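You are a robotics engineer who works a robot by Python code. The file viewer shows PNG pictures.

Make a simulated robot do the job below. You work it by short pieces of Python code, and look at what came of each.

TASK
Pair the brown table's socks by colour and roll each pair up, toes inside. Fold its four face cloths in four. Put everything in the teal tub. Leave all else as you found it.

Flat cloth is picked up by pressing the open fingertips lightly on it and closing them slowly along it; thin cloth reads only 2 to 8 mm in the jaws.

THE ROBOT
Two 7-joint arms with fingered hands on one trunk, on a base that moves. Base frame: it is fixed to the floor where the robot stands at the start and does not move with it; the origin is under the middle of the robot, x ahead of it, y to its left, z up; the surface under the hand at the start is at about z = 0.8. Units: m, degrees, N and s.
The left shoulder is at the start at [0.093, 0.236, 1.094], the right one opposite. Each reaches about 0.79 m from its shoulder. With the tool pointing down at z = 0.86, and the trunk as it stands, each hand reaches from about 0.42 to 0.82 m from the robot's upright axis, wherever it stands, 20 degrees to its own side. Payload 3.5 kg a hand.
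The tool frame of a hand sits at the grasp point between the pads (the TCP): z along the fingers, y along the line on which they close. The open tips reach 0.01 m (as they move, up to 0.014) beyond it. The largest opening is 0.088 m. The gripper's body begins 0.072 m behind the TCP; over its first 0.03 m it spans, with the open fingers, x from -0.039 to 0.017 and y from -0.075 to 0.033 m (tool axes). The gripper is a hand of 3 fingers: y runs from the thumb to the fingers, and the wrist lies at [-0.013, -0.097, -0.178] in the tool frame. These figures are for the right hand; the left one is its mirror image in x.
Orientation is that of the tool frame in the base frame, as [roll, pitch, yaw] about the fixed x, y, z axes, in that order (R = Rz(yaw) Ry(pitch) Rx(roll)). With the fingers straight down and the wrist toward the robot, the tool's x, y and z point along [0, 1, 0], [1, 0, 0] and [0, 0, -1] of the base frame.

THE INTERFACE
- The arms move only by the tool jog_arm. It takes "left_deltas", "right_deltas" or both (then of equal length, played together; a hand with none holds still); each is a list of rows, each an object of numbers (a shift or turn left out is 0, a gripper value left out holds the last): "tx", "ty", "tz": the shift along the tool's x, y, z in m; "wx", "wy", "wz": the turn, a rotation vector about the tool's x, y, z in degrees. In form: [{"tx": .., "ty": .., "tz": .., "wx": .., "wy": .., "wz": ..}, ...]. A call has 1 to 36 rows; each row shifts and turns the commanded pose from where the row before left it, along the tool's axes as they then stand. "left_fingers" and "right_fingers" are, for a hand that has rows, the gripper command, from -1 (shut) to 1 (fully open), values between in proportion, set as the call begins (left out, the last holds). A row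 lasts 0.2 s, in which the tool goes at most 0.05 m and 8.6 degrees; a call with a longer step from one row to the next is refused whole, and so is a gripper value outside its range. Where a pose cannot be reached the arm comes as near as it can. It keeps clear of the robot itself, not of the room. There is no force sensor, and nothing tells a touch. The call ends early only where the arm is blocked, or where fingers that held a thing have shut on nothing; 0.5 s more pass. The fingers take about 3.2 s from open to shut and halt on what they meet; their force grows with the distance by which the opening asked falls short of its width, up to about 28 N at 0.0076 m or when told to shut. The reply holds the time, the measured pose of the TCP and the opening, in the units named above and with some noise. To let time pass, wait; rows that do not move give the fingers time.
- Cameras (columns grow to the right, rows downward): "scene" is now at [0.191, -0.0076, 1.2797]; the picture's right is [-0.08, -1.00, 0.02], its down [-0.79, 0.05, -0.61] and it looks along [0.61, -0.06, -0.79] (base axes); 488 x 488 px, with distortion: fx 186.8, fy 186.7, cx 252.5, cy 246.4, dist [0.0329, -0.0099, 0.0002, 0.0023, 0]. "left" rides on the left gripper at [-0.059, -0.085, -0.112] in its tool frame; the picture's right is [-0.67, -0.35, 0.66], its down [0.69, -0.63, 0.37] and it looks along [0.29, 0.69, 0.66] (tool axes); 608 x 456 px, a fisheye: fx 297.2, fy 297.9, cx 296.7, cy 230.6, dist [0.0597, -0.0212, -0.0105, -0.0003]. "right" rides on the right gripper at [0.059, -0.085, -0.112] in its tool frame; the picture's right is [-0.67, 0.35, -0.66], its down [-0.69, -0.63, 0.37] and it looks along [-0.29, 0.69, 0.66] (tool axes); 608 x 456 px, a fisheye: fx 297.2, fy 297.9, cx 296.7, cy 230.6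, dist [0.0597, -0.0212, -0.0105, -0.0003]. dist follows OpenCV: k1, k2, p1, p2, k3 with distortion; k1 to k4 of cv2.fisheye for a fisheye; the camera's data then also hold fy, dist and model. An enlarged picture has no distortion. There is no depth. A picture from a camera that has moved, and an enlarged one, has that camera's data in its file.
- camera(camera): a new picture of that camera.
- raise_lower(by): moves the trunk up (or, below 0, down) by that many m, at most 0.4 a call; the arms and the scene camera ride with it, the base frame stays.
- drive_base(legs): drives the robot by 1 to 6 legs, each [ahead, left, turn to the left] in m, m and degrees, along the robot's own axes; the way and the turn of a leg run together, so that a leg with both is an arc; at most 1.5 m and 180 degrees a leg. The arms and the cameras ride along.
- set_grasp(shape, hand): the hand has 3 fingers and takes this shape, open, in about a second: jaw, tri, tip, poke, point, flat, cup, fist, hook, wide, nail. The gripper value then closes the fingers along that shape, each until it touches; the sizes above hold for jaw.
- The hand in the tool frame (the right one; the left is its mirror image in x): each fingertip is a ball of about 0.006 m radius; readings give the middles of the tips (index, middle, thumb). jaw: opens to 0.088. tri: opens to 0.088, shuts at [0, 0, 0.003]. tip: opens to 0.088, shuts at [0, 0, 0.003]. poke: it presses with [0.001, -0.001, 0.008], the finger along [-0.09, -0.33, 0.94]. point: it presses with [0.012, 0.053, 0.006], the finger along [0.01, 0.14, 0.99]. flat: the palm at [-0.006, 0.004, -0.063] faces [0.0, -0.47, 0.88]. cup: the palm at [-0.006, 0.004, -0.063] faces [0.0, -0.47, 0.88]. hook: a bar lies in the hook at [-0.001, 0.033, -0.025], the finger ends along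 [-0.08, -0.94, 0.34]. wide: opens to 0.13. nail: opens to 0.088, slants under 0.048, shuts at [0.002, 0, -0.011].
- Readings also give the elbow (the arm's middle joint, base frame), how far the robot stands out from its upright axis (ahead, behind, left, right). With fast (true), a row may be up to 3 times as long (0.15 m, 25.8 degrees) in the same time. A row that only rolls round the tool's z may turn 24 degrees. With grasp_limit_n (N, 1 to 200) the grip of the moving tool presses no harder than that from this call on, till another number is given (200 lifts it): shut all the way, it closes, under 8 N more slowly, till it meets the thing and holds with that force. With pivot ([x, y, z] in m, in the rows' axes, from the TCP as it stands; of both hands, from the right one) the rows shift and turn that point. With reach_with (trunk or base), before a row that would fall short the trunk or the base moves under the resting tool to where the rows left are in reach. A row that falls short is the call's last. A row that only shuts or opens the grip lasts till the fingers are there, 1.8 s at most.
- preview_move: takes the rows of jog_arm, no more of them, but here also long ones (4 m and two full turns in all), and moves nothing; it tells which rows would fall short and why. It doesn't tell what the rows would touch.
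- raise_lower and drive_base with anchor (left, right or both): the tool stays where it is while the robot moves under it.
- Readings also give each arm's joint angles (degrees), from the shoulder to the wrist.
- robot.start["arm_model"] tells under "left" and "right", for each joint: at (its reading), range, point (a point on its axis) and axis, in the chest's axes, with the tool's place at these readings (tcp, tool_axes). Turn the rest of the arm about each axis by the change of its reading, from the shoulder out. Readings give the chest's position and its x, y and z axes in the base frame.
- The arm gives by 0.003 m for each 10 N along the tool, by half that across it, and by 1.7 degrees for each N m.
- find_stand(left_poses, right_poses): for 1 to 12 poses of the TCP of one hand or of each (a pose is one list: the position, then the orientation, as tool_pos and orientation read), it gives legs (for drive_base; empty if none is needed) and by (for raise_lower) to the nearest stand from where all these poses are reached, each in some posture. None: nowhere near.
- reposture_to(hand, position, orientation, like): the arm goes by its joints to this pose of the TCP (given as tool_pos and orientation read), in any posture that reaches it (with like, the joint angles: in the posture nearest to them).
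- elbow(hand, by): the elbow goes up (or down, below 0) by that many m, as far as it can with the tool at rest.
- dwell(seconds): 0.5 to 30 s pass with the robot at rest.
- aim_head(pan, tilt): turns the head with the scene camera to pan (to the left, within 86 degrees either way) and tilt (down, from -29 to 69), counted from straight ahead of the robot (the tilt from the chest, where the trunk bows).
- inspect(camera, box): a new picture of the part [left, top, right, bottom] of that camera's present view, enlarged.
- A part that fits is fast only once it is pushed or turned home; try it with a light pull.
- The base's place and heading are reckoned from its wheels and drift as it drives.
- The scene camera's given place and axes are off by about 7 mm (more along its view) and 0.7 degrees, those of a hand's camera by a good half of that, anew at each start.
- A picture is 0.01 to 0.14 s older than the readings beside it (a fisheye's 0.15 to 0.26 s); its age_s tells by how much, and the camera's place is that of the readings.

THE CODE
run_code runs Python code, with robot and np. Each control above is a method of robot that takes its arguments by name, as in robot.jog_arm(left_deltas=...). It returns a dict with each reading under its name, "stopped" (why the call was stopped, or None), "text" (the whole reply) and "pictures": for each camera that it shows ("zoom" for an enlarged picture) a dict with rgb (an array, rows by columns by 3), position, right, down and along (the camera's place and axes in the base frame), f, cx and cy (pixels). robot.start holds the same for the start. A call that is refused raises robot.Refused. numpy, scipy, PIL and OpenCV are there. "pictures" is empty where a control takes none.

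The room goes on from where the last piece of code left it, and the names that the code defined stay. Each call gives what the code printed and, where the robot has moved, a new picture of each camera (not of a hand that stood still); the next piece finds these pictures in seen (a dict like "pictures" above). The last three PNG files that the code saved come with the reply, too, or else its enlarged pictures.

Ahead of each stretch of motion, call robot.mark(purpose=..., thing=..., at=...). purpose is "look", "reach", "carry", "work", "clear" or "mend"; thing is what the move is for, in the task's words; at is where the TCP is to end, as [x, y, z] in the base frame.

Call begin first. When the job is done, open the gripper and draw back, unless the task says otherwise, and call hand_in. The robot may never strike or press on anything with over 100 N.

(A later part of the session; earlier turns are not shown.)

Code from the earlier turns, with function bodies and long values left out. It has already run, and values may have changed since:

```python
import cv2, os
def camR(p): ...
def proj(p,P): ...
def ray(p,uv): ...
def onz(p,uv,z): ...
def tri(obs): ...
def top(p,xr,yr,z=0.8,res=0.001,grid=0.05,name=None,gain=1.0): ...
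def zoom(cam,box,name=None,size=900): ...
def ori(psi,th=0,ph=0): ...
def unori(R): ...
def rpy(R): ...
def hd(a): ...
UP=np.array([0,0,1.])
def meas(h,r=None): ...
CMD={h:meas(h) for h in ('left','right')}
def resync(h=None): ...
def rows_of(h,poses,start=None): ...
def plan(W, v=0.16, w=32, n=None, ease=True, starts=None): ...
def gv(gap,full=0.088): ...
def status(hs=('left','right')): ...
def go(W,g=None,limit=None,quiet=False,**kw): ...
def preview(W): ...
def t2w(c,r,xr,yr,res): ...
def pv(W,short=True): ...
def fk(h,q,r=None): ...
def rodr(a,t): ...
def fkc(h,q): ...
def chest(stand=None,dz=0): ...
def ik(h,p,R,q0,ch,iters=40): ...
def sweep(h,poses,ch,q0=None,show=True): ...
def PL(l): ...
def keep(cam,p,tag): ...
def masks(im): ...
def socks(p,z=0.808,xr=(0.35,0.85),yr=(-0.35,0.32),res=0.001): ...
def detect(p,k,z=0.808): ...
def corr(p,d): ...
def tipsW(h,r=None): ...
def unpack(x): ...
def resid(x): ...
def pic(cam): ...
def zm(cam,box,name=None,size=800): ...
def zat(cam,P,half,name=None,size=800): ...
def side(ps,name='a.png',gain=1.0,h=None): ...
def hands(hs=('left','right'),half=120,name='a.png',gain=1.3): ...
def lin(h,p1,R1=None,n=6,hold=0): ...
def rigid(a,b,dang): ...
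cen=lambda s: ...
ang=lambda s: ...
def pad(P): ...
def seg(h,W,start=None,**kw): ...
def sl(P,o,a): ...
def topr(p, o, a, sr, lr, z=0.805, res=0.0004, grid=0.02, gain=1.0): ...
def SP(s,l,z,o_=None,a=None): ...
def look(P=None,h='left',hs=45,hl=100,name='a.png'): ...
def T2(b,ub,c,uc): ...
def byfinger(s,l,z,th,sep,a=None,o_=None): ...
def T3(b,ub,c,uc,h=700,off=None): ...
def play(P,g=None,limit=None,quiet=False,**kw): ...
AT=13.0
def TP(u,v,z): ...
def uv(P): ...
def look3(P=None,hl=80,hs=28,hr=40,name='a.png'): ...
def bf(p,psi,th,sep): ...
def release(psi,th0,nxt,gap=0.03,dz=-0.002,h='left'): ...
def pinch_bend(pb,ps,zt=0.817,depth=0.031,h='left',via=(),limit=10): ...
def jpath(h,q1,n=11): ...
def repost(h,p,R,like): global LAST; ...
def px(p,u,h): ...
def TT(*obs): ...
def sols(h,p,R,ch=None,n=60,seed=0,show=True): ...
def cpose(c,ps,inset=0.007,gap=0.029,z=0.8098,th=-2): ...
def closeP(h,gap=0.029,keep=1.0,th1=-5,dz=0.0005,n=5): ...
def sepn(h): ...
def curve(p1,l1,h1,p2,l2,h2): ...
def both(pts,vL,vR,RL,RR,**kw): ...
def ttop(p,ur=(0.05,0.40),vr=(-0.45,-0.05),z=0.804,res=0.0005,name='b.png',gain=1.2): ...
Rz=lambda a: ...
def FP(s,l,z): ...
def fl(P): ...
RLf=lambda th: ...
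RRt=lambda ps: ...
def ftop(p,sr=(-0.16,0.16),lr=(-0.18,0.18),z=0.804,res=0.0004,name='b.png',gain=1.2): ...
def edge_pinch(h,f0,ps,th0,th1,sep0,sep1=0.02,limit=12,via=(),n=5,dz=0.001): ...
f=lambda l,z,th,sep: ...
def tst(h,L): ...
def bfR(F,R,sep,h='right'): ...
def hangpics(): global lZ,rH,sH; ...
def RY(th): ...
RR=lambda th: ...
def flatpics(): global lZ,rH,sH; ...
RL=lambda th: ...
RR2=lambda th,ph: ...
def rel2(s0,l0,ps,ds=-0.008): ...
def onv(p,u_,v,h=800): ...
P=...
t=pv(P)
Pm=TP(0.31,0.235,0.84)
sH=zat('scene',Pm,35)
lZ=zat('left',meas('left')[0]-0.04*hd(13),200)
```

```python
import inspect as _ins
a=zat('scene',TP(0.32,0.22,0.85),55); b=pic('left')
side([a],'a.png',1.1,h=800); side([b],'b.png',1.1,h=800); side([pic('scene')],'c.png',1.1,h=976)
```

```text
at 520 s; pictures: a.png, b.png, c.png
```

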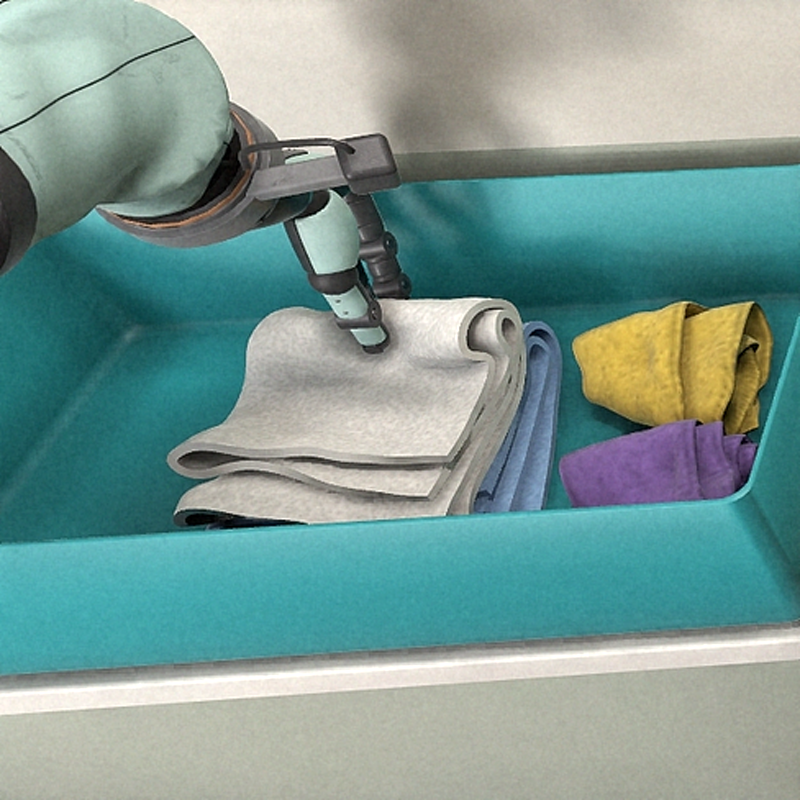

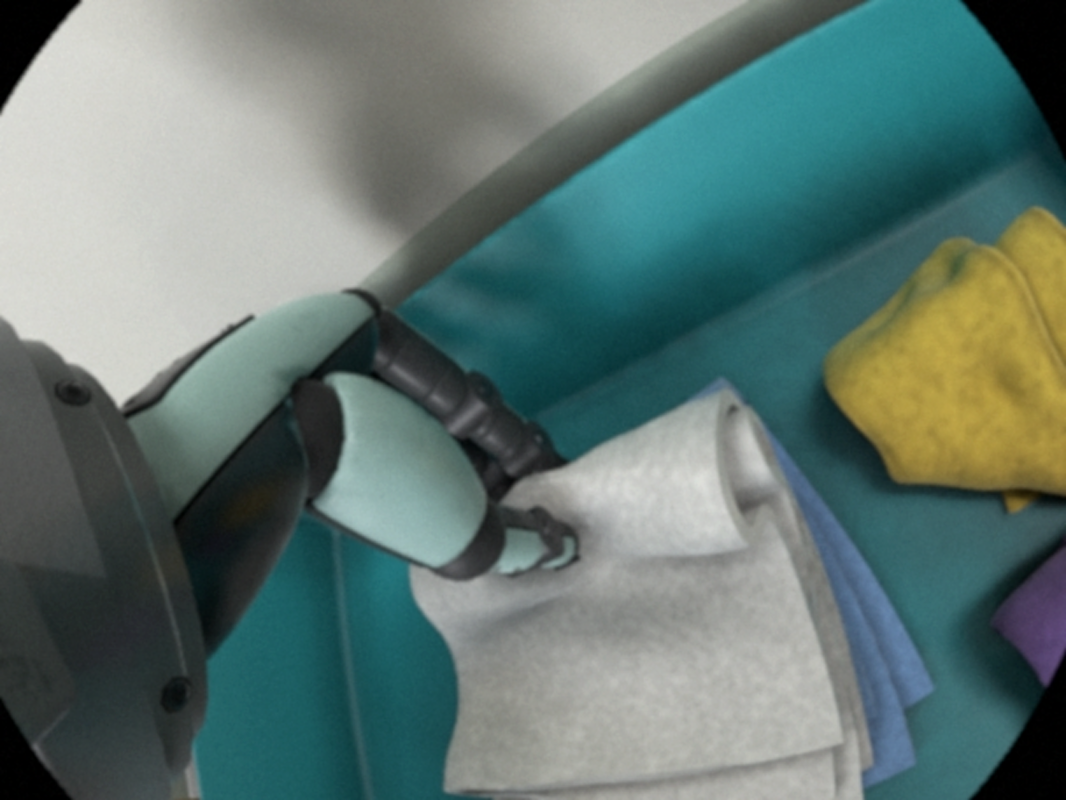

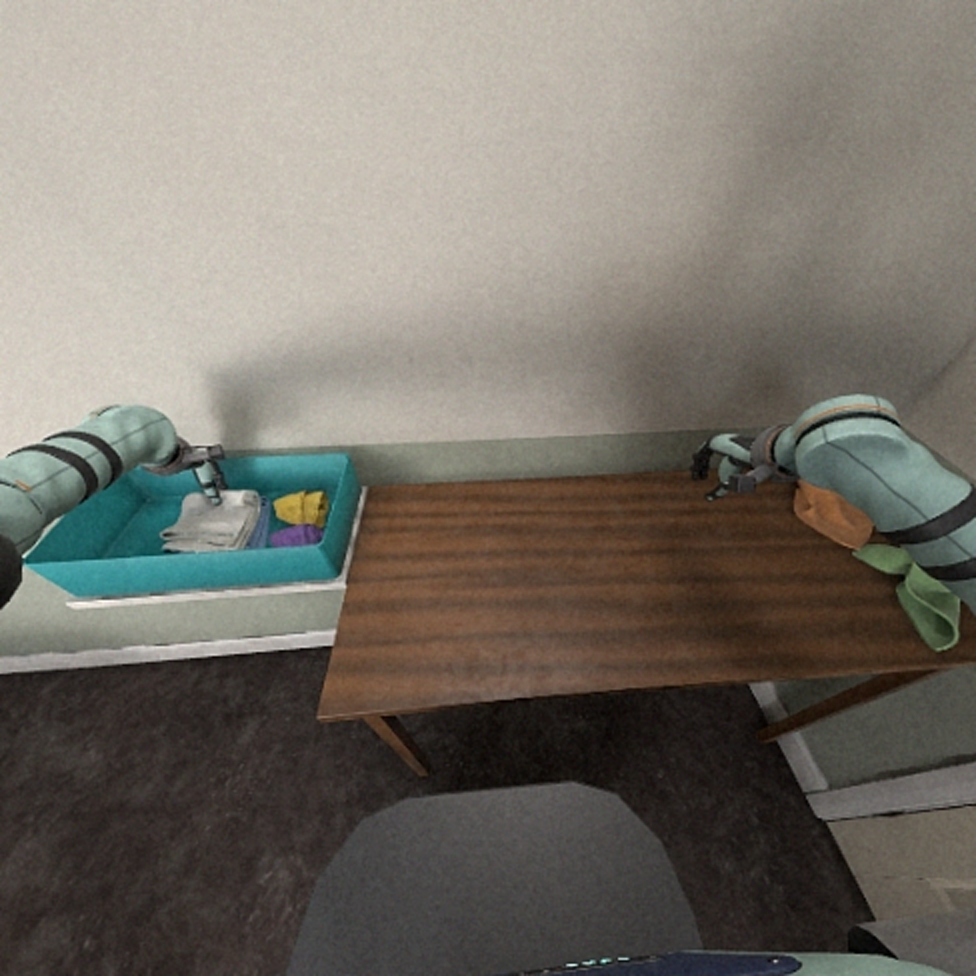

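```python
robot.mark(purpose='mend',thing='white face cloth',at=TP(0.348,0.24,0.858).tolist())
W={'left':[(TP(0.345,0.24,0.895),ori(30,17)),(TP(0.312,0.24,0.925),ori(28,28))]}
print(pv(W)[:200])
go(W,v=0.08,w=22)
a=zat('scene',TP(0.30,0.22,0.87),50); b=zat('left',TP(0.28,0.22,0.86),170)
side([a],'a.png',1.1,h=800); side([b],'b.png',1.1,h=800); print(sepn('left'))
```

```text
every row is in reach
left pos [0.5761 0.5618 0.925 ] ypr [28.2 28.2  0.1] err mm [0.1 0.8 0. ] deg 0.2 gap 0.0 tips [[-0.0046, -0.0002, 0.0038], [0.0107, 0.0018, 0.0052], [0.004, -0.016, 0.0044]] elb [0.317, 0.431, 1.164] q [78, 54, -73, 28, 120, -88, 30]
t 522.1 stopped None
wall 14 s
(array([18., 19.]), 0.0)
at 522 s; pictures: scene, left, a.png, b.png
```

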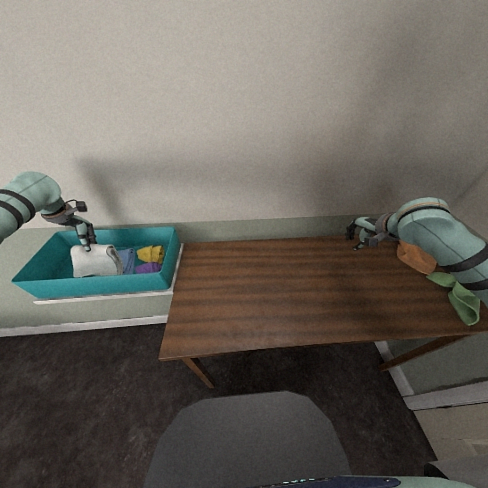

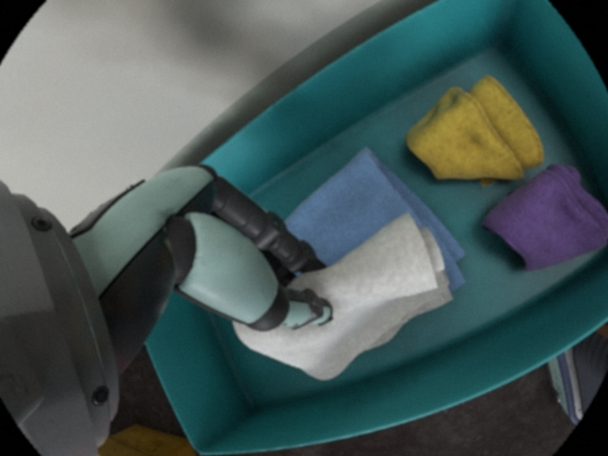

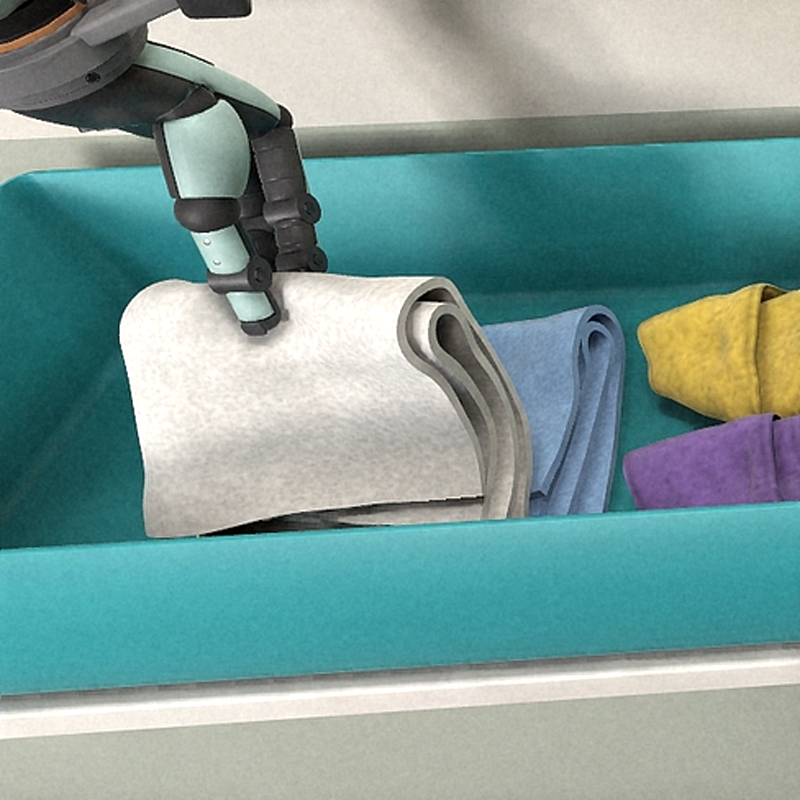

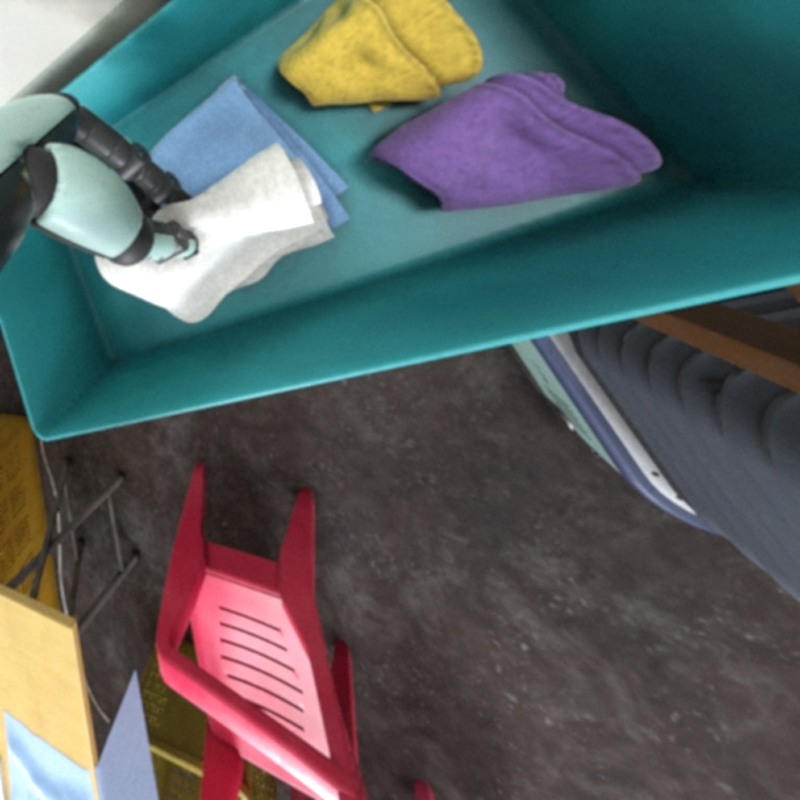

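```python
for nm,u1,u2 in [('c1',(483,496),(315,223)),('left',(150,533),(190,321))]:
    X,e=TT((a,u1,800),(b,u2,800)); print(nm,uv(X),X[2].round(3),round(e,4))
for u2,z in [((333,236),0.84),((328,215),0.835),((346,188),0.82),((349,219),0.82)]:
    print(u2,uv(onz(b,px(b,[u2],800),z)))
b2=zat('left',TP(0.265,0.21,0.85),70); side([b2],'b.png',1.0,h=800)
```

```text
c1 [[0.268 0.188]] 0.843 0.0001
left [[0.242 0.292]] 0.866 0.0017
(333, 236) [[0.256 0.182]]
(328, 215) [[0.268 0.178]]
(346, 188) [[0.278 0.159]]
(349, 219) [[0.258 0.168]]
at 522 s; pictures: b.png
```

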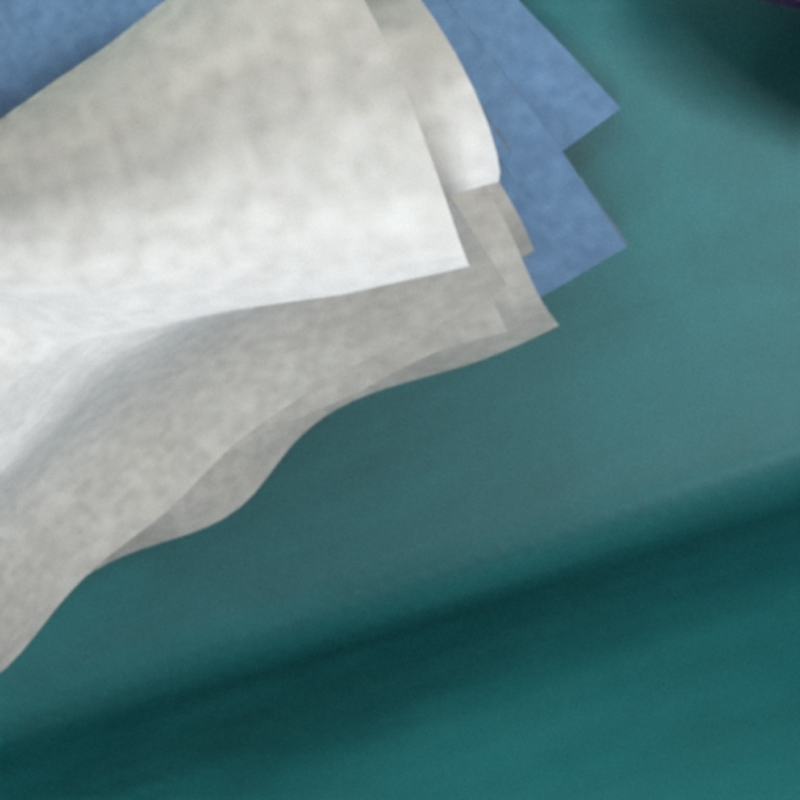

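```python
W={'left':[(TP(0.332,0.24,0.895),ori(29,21)),(TP(0.352,0.24,0.863),ori(30,11))]}
go(W,v=0.06,w=18)
a=zat('scene',TP(0.30,0.22,0.86),50); b=zat('left',TP(0.29,0.22,0.85),130)
side([a],'a.png',1.1,h=800); side([b],'b.png',1.1,h=800); print(sepn('left'))
```

```text
left pos [0.6156 0.5706 0.8623] ypr [29.7 11.2  0. ] err mm [ 0.6  0.6 -0.7] deg 0.4 gap 0.0 tips [[-0.0057, 0.0003, 0.003], [0.011, 0.0026, 0.0047], [0.0048, -0.0158, 0.0031]] elb [0.3, 0.442, 1.14] q [72, 56, -81, 38, 109, -55, 31]
t 524.9 stopped None
wall 13 s
(array([19.2, 19.5]), 0.0)
at 525 s; pictures: scene, left, a.png, b.png
```

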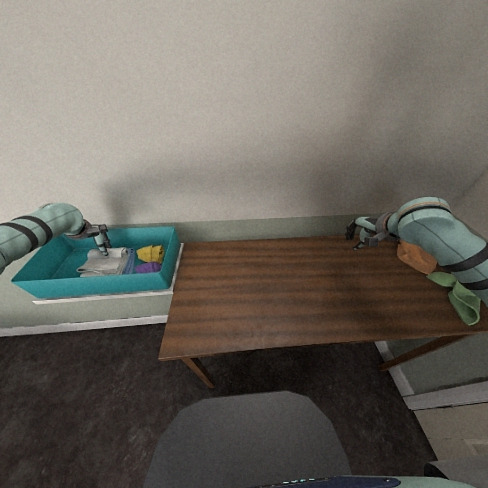

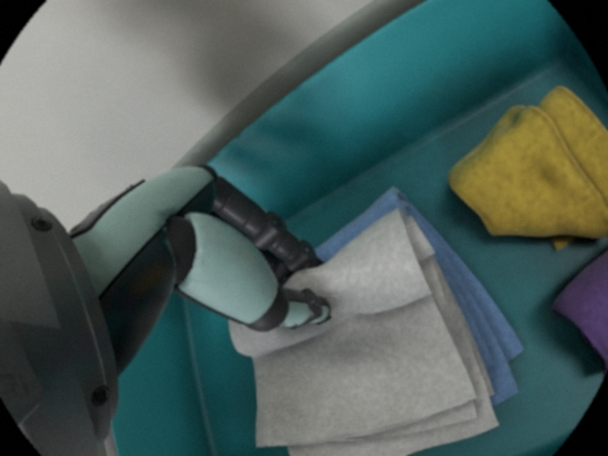

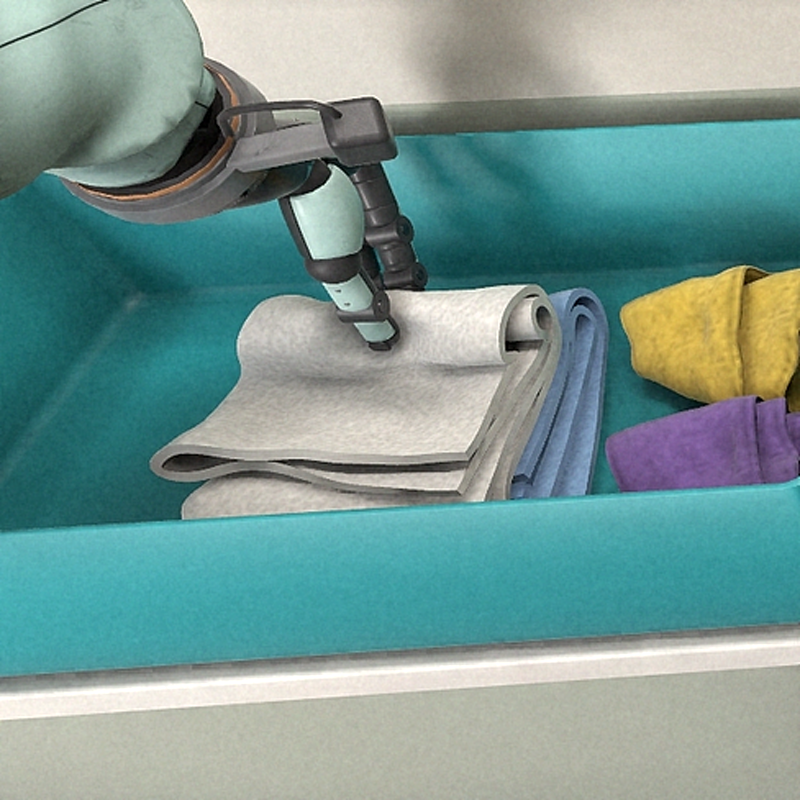

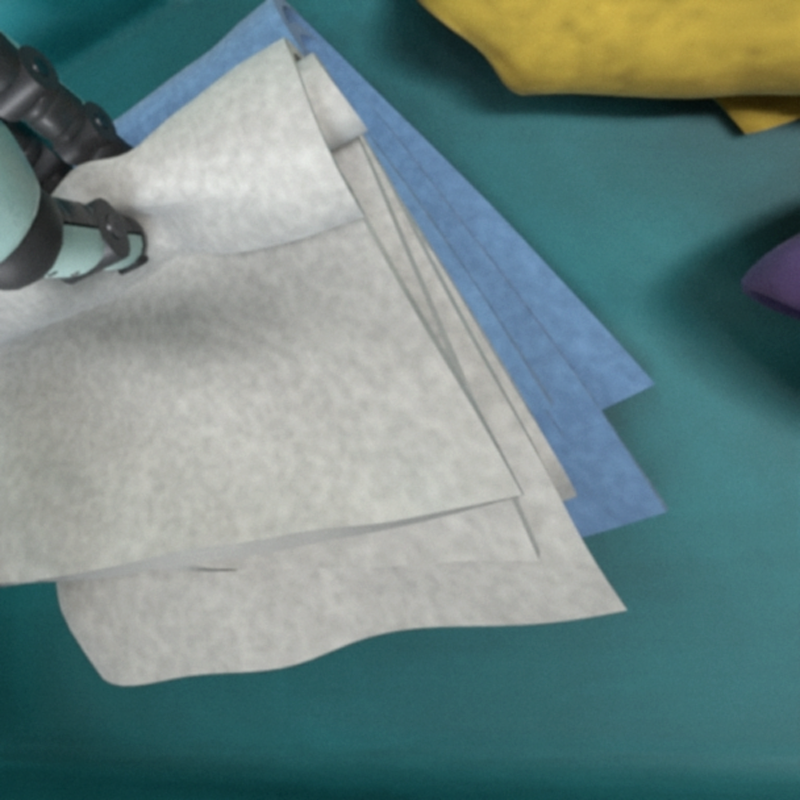

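```python
for nm,u1,u2 in [('c1',(469,455),(520,494)),('c2',(462,490),(539,558))]:
    X,e=TT((a,u1,800),(b,u2,800)); print(nm,uv(X),X[2].round(3),round(e,4))
for nm,u2,z in [('c3',(626,609),0.838),('c4',(576,496),0.833),('bl',(120,684),0.838)]:
    print(nm,uv(onz(b,px(b,[u2],800),z)))
print(uv(onz(a,px(a,[(160,465)],800),0.855)))
```

```text
c1 [[0.273 0.185]] 0.852 0.0006
c2 [[0.262 0.188]] 0.843 0.0008
c3 [[0.252 0.181]]
c4 [[0.267 0.179]]
bl [[0.244 0.289]]
[[0.276 0.308]]
at 525 s; pictures: none, as the robot has not moved
```

```python
robot.mark(purpose='clear',thing='white face cloth',at=TP(0.33,0.22,0.97).tolist())
p0,Ra=CMD['left']
P=lin('left',p0+0.002*hd(13)-0.002*UP,ori(30,4),n=4)
P+=seg('left',[(p0+0.002*hd(13)+0.025*UP,ori(30,4)),(TP(0.345,0.235,0.94),ori(29,4)),(TP(0.32,0.21,0.985),ori(26,4))],start=P[-1],v=[0.05,0.1,0.12])
print(pv({'left':P})[:100])
play({'left':P},g={'left':gv(0.018)})
a=zat('scene',TP(0.30,0.22,0.86),45); b=zat('left',TP(0.30,0.22,0.85),90)
side([a,b],'a.png',1.1,h=800)
sO=zat('scene',np.array([0.78,-0.63,0.82]),55); rO=pic('right')
side([sO],'b.png',1.2,h=800); side([rO],'c.png',1.2,h=800)
```

```text
every row is in reach
left pos [0.5909 0.5333 0.9848] ypr [26.1  4.1 -0. ] err mm [ 0.3 -0.3 -0.2] deg 0.1 gap 0.0132 tips [[-0.0046, 0.0141, 0.004], [0.0085, 0.0139, 0.0027], [-0.0004, -0.0123, 0.0018]] elb [0.226, 0.489, 1.228] q [84, 78, -86, 77, 98, -58, 53]
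t 528.0 stopped None
wall 16 s
at 529 s; pictures: scene, left, a.png, b.png, c.png
```

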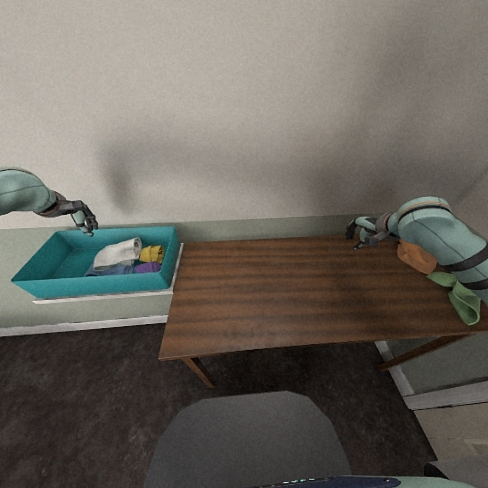

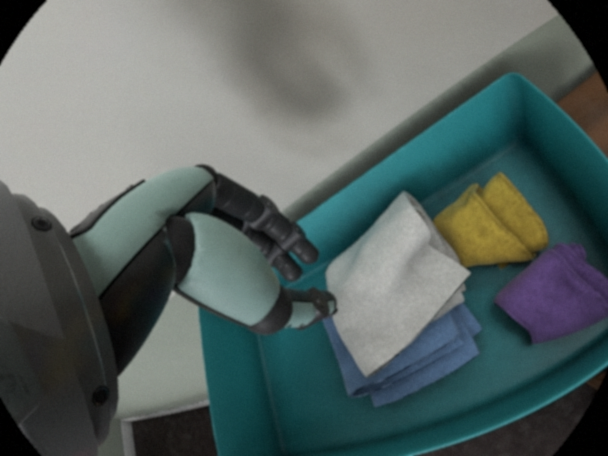

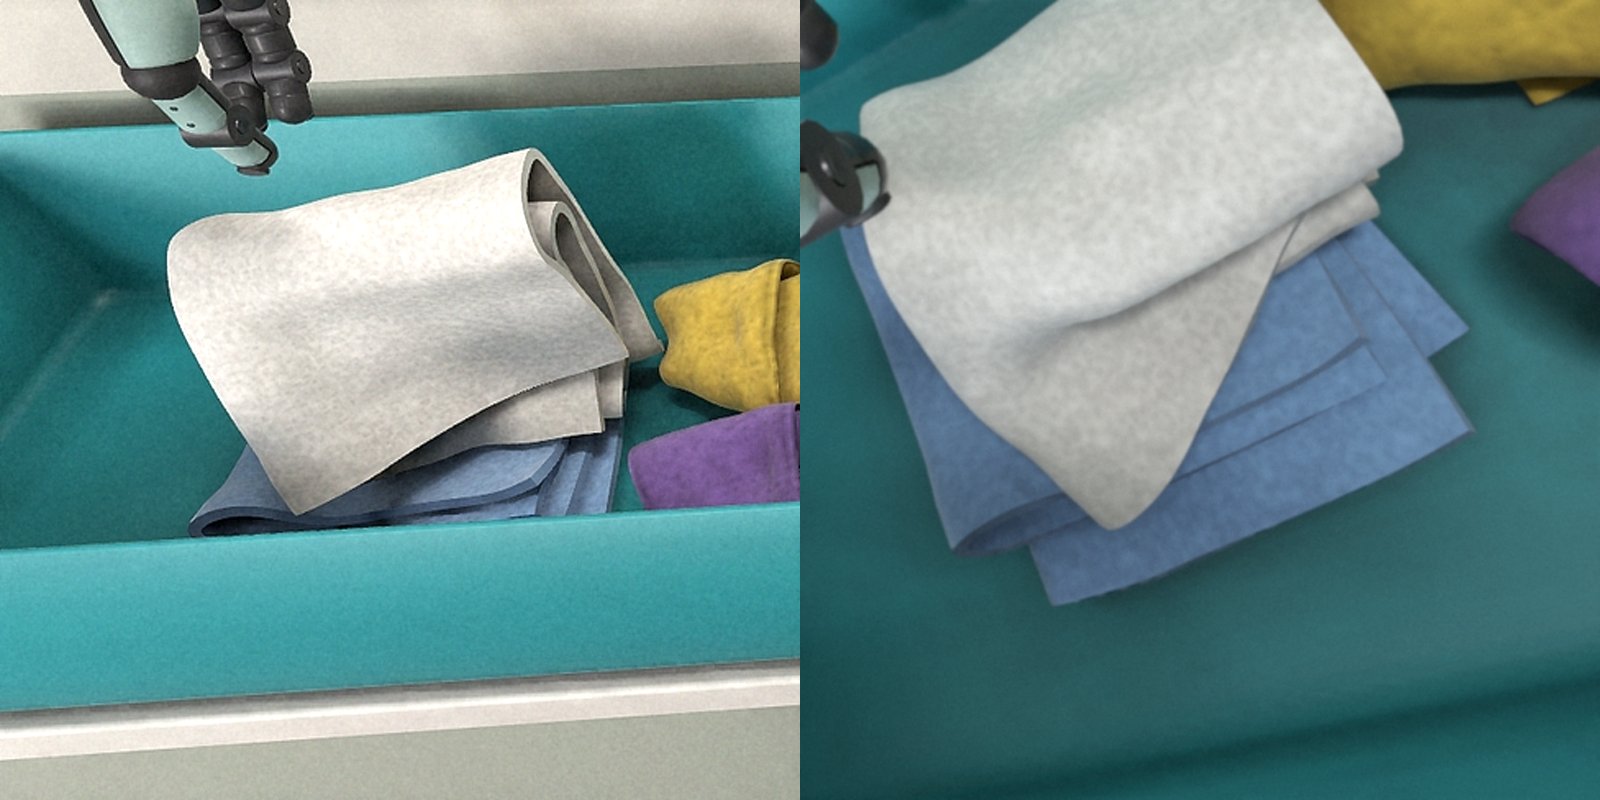

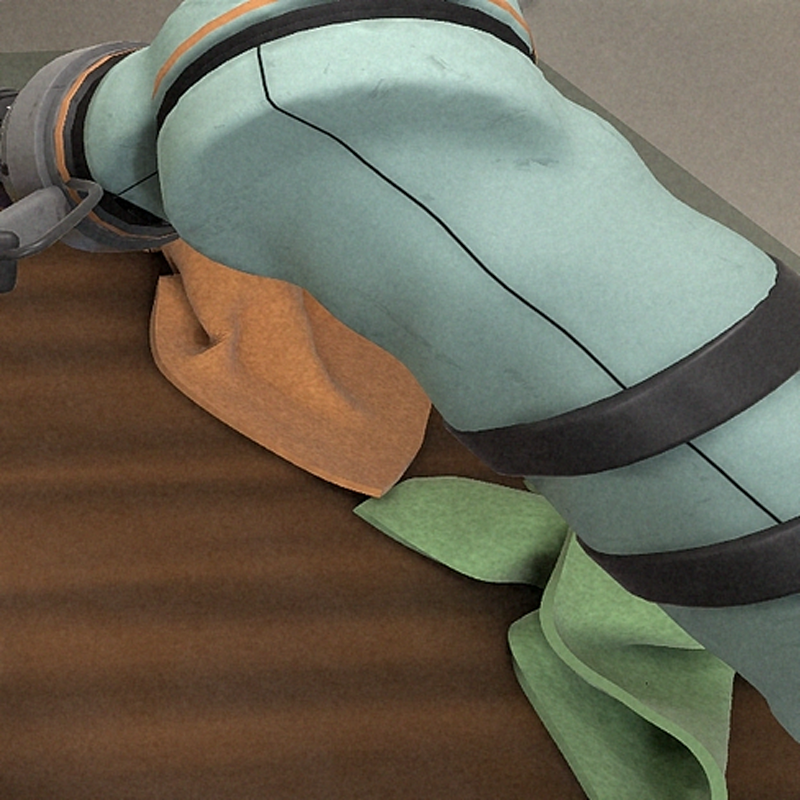

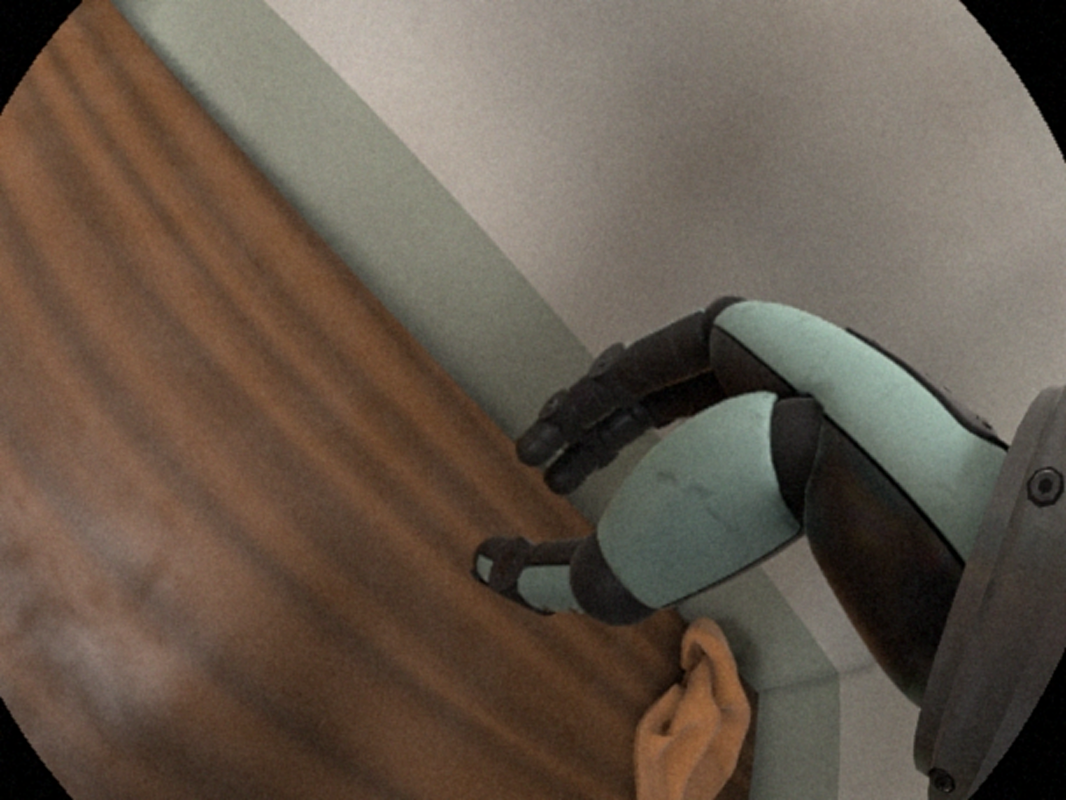

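```python
a=zat('scene',TP(0.32,0.22,0.87),45); b=zat('left',TP(0.33,0.22,0.86),110)
side([a],'a.png',1.05,h=800); side([b],'b.png',1.05,h=800)
```

```text
at 529 s; pictures: a.png, b.png
```

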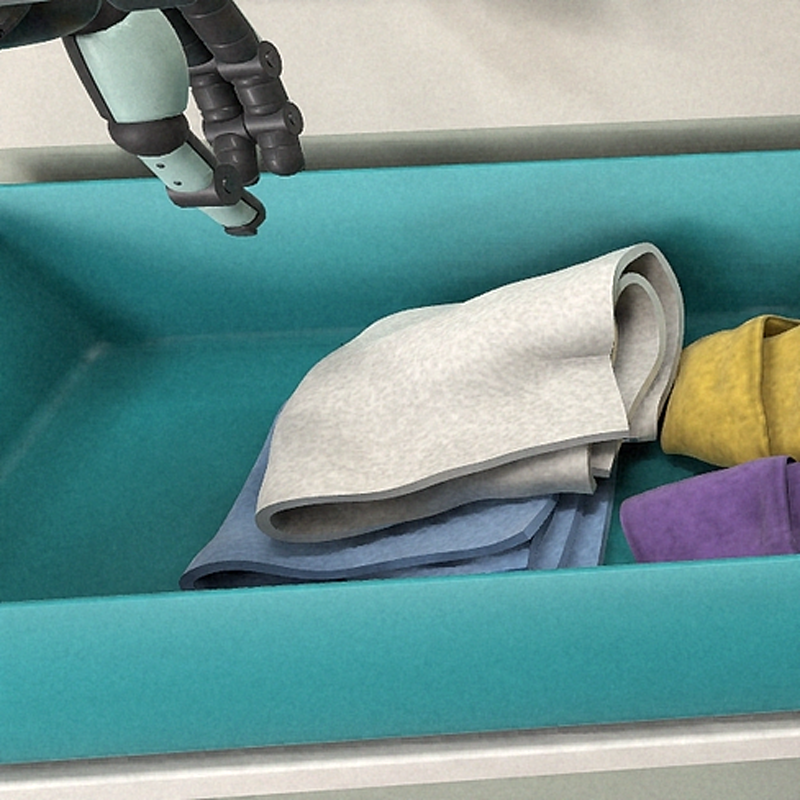

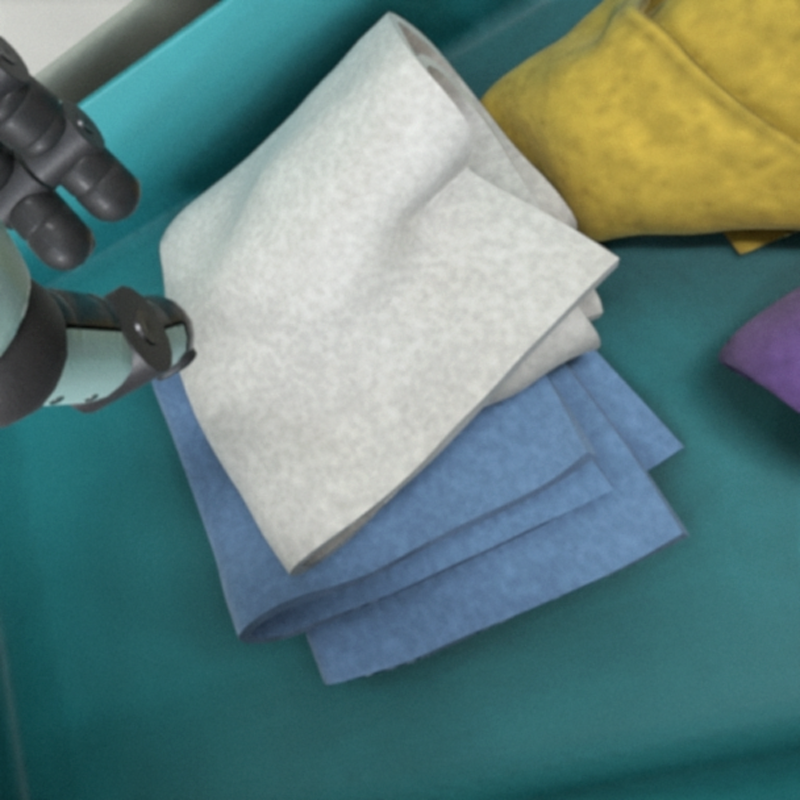

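```python
for nm,u1,u2 in [('c1',(627,430),(619,260)),('c2',(593,488),(598,345)),('c3',(611,472),(602,315)),('c4',(658,438),(577,225)),('tl',(257,515),(290,572)),('spR',(648,243),(391,13)),('neck',(612,357),(468,168))]:
    X,e=TT((a,u1,800),(b,u2,800)); print(nm,uv(X),X[2].round(3),round(e,4))
a2=zat('scene',TP(0.35,0.17,0.86),22); b2=zat('left',TP(0.36,0.18,0.85),60)
side([a2,b2],'a.png',1.05,h=800)
r2=zat('right',TP(0.33,0.22,0.88),40); side([r2],'b.png',1.3,h=800)
```

```text
c1 [[0.319 0.142]] 0.848 0.0003
c2 [[0.305 0.159]] 0.829 0.0003
c3 [[0.312 0.154]] 0.831 0.0005
c4 [[0.339 0.148]] 0.82 0.0006
tl [[0.275 0.257]] 0.862 0.0001
spR [[0.412 0.157]] 0.865 0.0004
neck [[0.361 0.163]] 0.847 0.0004
at 529 s; pictures: a.png, b.png
```

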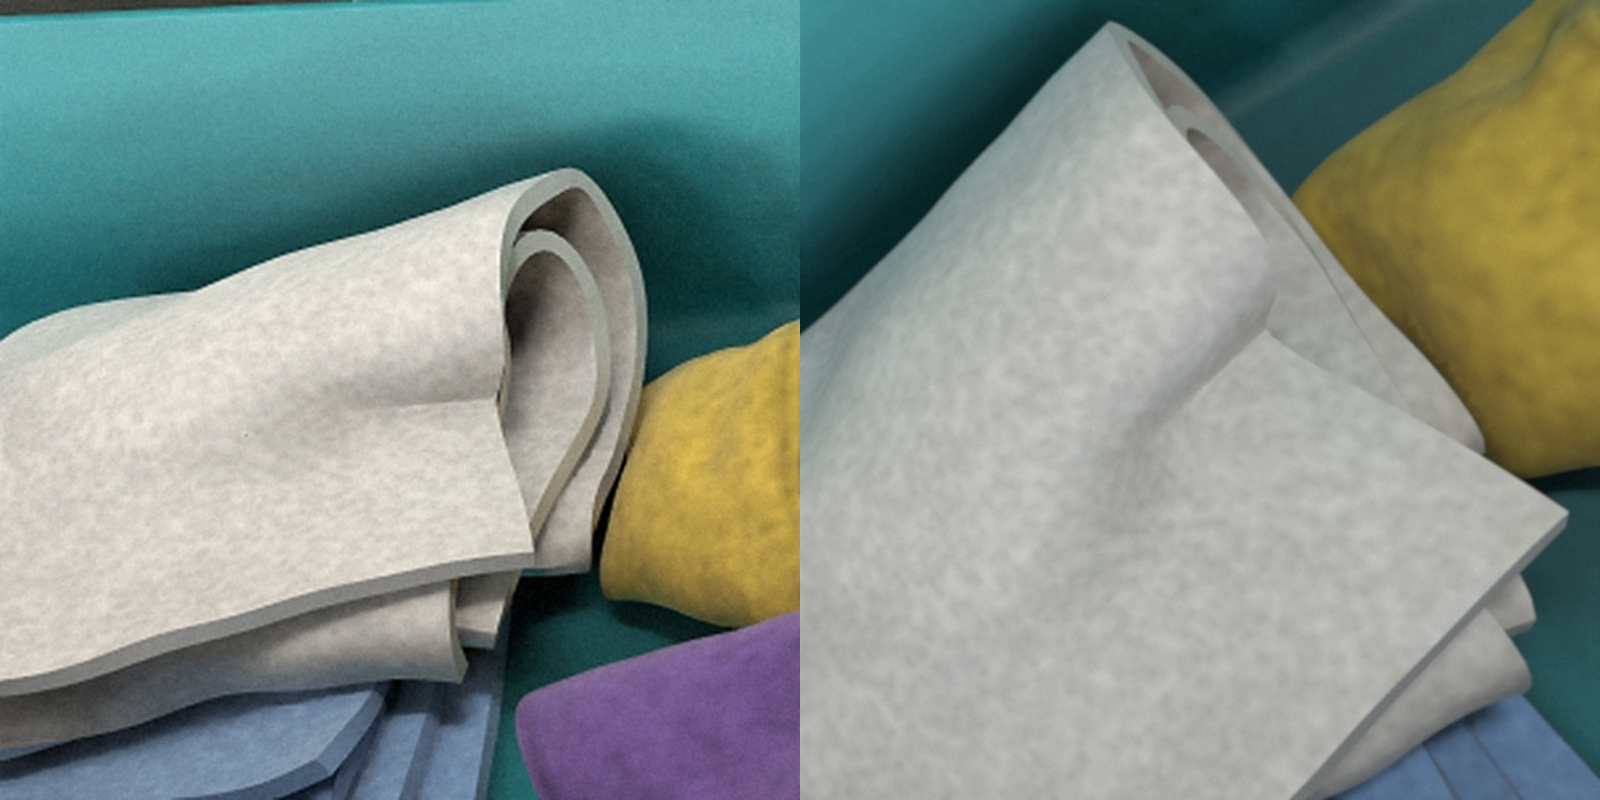

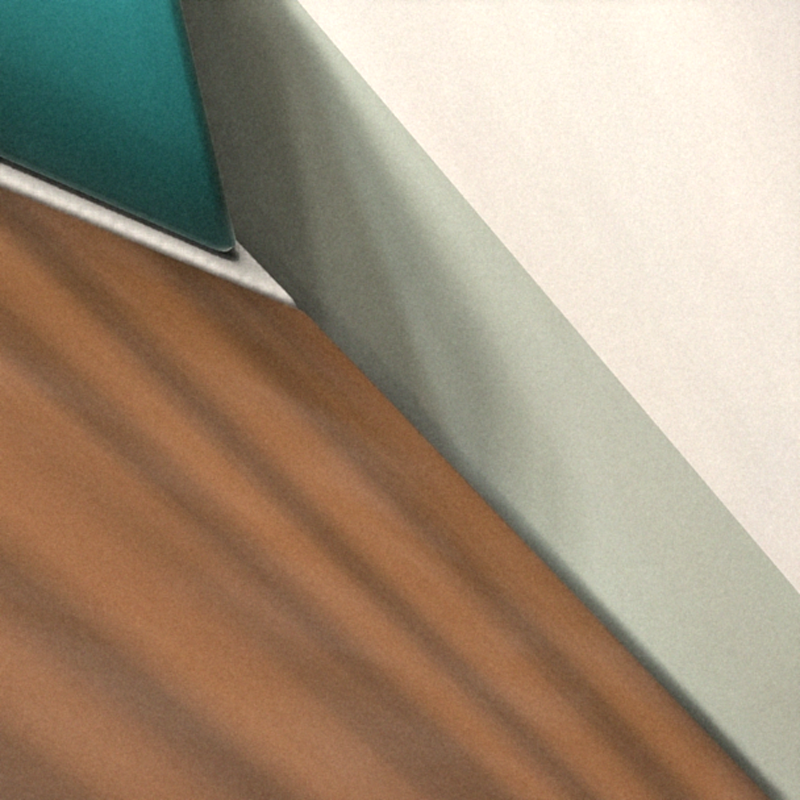

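```python
def hmap(p1,p2,O,e1,e2,r1,r2,zr,res=0.0007,win=0.012,hp=0.004,dz=0.001):
    us=np.arange(r1[1],r1[0],-res); vs=np.arange(r2[1],r2[0],-res); U,V=np.meshgrid(us,vs,indexing='ij')
    gs=[cv2.cvtColor(p['rgb'],cv2.COLOR_RGB2GRAY).astype(np.float32) for p in (p1,p2)]
    zs=np.arange(zr[0],zr[1],dz); C=[]
    for z in zs:
        X=np.r_[O[:2],z]+U.reshape(-1,1)*e1+V.reshape(-1,1)*e2
        I=[]
        for p,g in zip((p1,p2),gs):
            m=proj(p,X).astype(np.float32).reshape(U.shape+(2,))
            im=cv2.remap(g,m[...,0],m[...,1],cv2.INTER_LINEAR)
            im=cv2.GaussianBlur(im,(0,0),0.0008/res)-cv2.GaussianBlur(im,(0,0),hp/res); im=np.clip(im,-5,5); I.append(im)
        B=lambda x:cv2.GaussianBlur(x,(0,0),win/2/res)
        C.append(B(I[0]*I[1])/np.sqrt(B(I[0]**2)*B(I[1]**2)+1e-6))
    C=np.array(C); return us,vs,zs[C.argmax(0)],C.max(0)
a3=zat('scene',TP(0.35,0.21,0.86),35); b3=zat('left',TP(0.35,0.21,0.86),95)
us,vs,Z,Cc=hmap(a3,b3,TP(0,0,0),hd(AT),hd(AT+90),(0.27,0.425),(0.13,0.30),(0.82,0.90))
vv=np.arange(0.28,0.145,-0.015)
print('u\\v  ',' '.join('  %.3f '%v for v in vv))
for u in np.arange(0.415,0.275,-0.01):
    i=np.argmin(abs(us-u)); print('%.3f'%u,' '.join(('%.3f/%d '%(Z[i,j],Cc[i,j]*10) if Cc[i,j]>0.45 else '   --   ') for j in [np.argmin(abs(vs-v)) for v in vv]))
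ttop(b3,(0.24,0.44),(0.12,0.32),z=0.86,res=0.00025,name='b.png',gain=1.0)
print(b3['position'],uv(np.array(b3['position'])))
```

```text
u\v     0.280    0.265    0.250    0.235    0.220    0.205    0.190    0.175    0.160    0.145 
0.415    --    0.840/6  0.844/8  0.849/7  0.854/8  0.857/8  0.860/9  0.864/8  0.867/8  0.847/6 
0.405    --    0.846/8  0.845/9  0.848/7  0.855/7  0.858/9  0.859/8  0.863/6  0.868/5     --   
0.395 0.846/6  0.847/8  0.845/8  0.846/6  0.853/5  0.858/7  0.860/5     --    0.832/6  0.827/6 
0.385 0.849/5  0.849/6     --       --       --    0.861/5     --       --    0.876/6  0.827/5 
0.375    --    0.852/5     --       --       --    0.866/4     --    0.876/5  0.875/7     --   
0.365    --       --       --       --       --       --    0.877/4  0.876/6  0.875/6  0.876/4 
0.355 0.858/5     --       --    0.869/6  0.874/5  0.877/5  0.877/5  0.852/5  0.846/5  0.873/6 
0.345    --       --    0.868/4  0.869/7  0.873/6  0.876/4     --    0.852/6  0.845/4  0.871/6 
0.335    --    0.863/5  0.867/7  0.868/7  0.870/5     --       --    0.854/7  0.852/6  0.847/5 
0.325    --    0.867/8  0.867/8  0.865/6  0.863/5  0.860/5  0.857/6  0.855/7  0.853/7  0.848/6 
0.315    --    0.867/8  0.867/8  0.862/6  0.859/7  0.858/7  0.857/8  0.856/7  0.853/5     --   
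0.305    --    0.867/8  0.866/8  0.863/6  0.858/8  0.858/8  0.857/7  0.856/5     --    0.820/4 
0.295    --    0.862/7  0.866/9  0.864/7  0.858/8  0.834/7  0.853/5     --       --       --   
0.285    --       --    0.866/8  0.834/8  0.834/7  0.853/6  0.830/5     --       --       --   
[0.54428563 0.44957048 1.10382258] [[0.256 0.139]]
at 529 s; pictures: b.png
```

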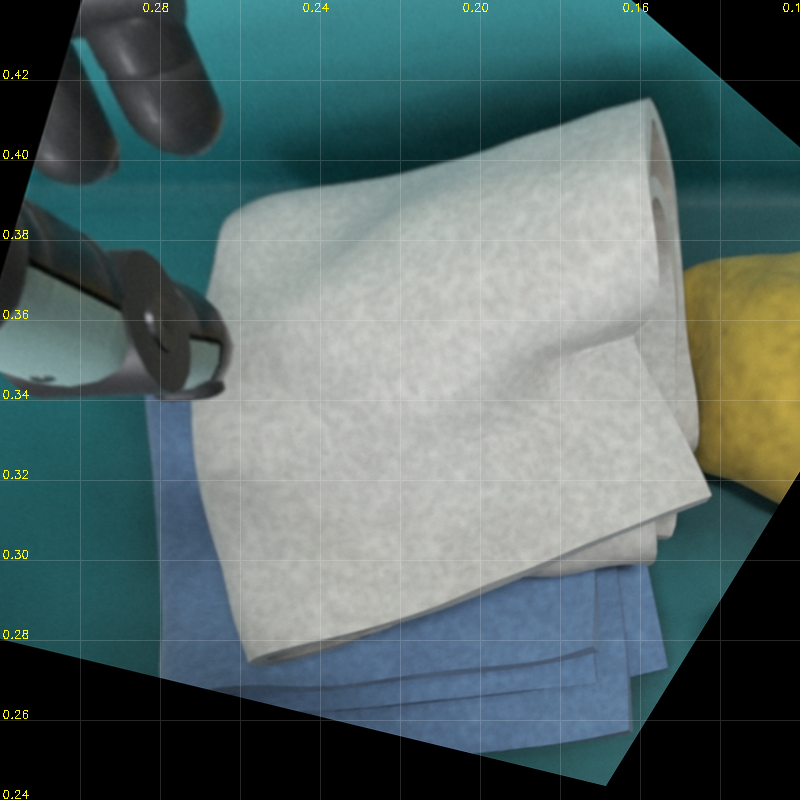

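```python
f0=TP(0.400,0.216,0.852); ps=26
p,R=bf(f0,ps,4,0.044)
robot.mark(purpose='mend',thing='white face cloth',at=p.tolist())
W={'left':[(p+UP*0.06-0.012*hd(13),R),(p+UP*0.025,R),(p,R)]}
print(pv(W)[:200])
go(W,v=[0.09,0.07,0.05],g={'left':gv(0.032)})
T=tipsW('left'); print(uv(T),T[:,2].round(4))
a=zat('scene',TP(0.36,0.21,0.86),35); b=zat('left',TP(0.36,0.21,0.85),150)
side([a,b],'a.png',1.05,h=800)
```

```text
every row is in reach
left pos [0.6477 0.5484 0.8554] ypr [26.2  4.1 -0.1] err mm [ 0.1  0.5 -1.1] deg 0.2 gap 0.03 tips [[-0.005, 0.0224, 0.0044], [0.0097, 0.0224, 0.0033], [0.0002, -0.0214, 0.0032]] elb [0.304, 0.438, 1.133] q [72, 54, -81, 42, 99, -45, 33]
t 531.6 stopped None
wall 18 s
[[0.402 0.212]
 [0.398 0.226]
 [0.358 0.207]] [0.8494 0.8505 0.8537]
at 532 s; pictures: scene, left, a.png
```

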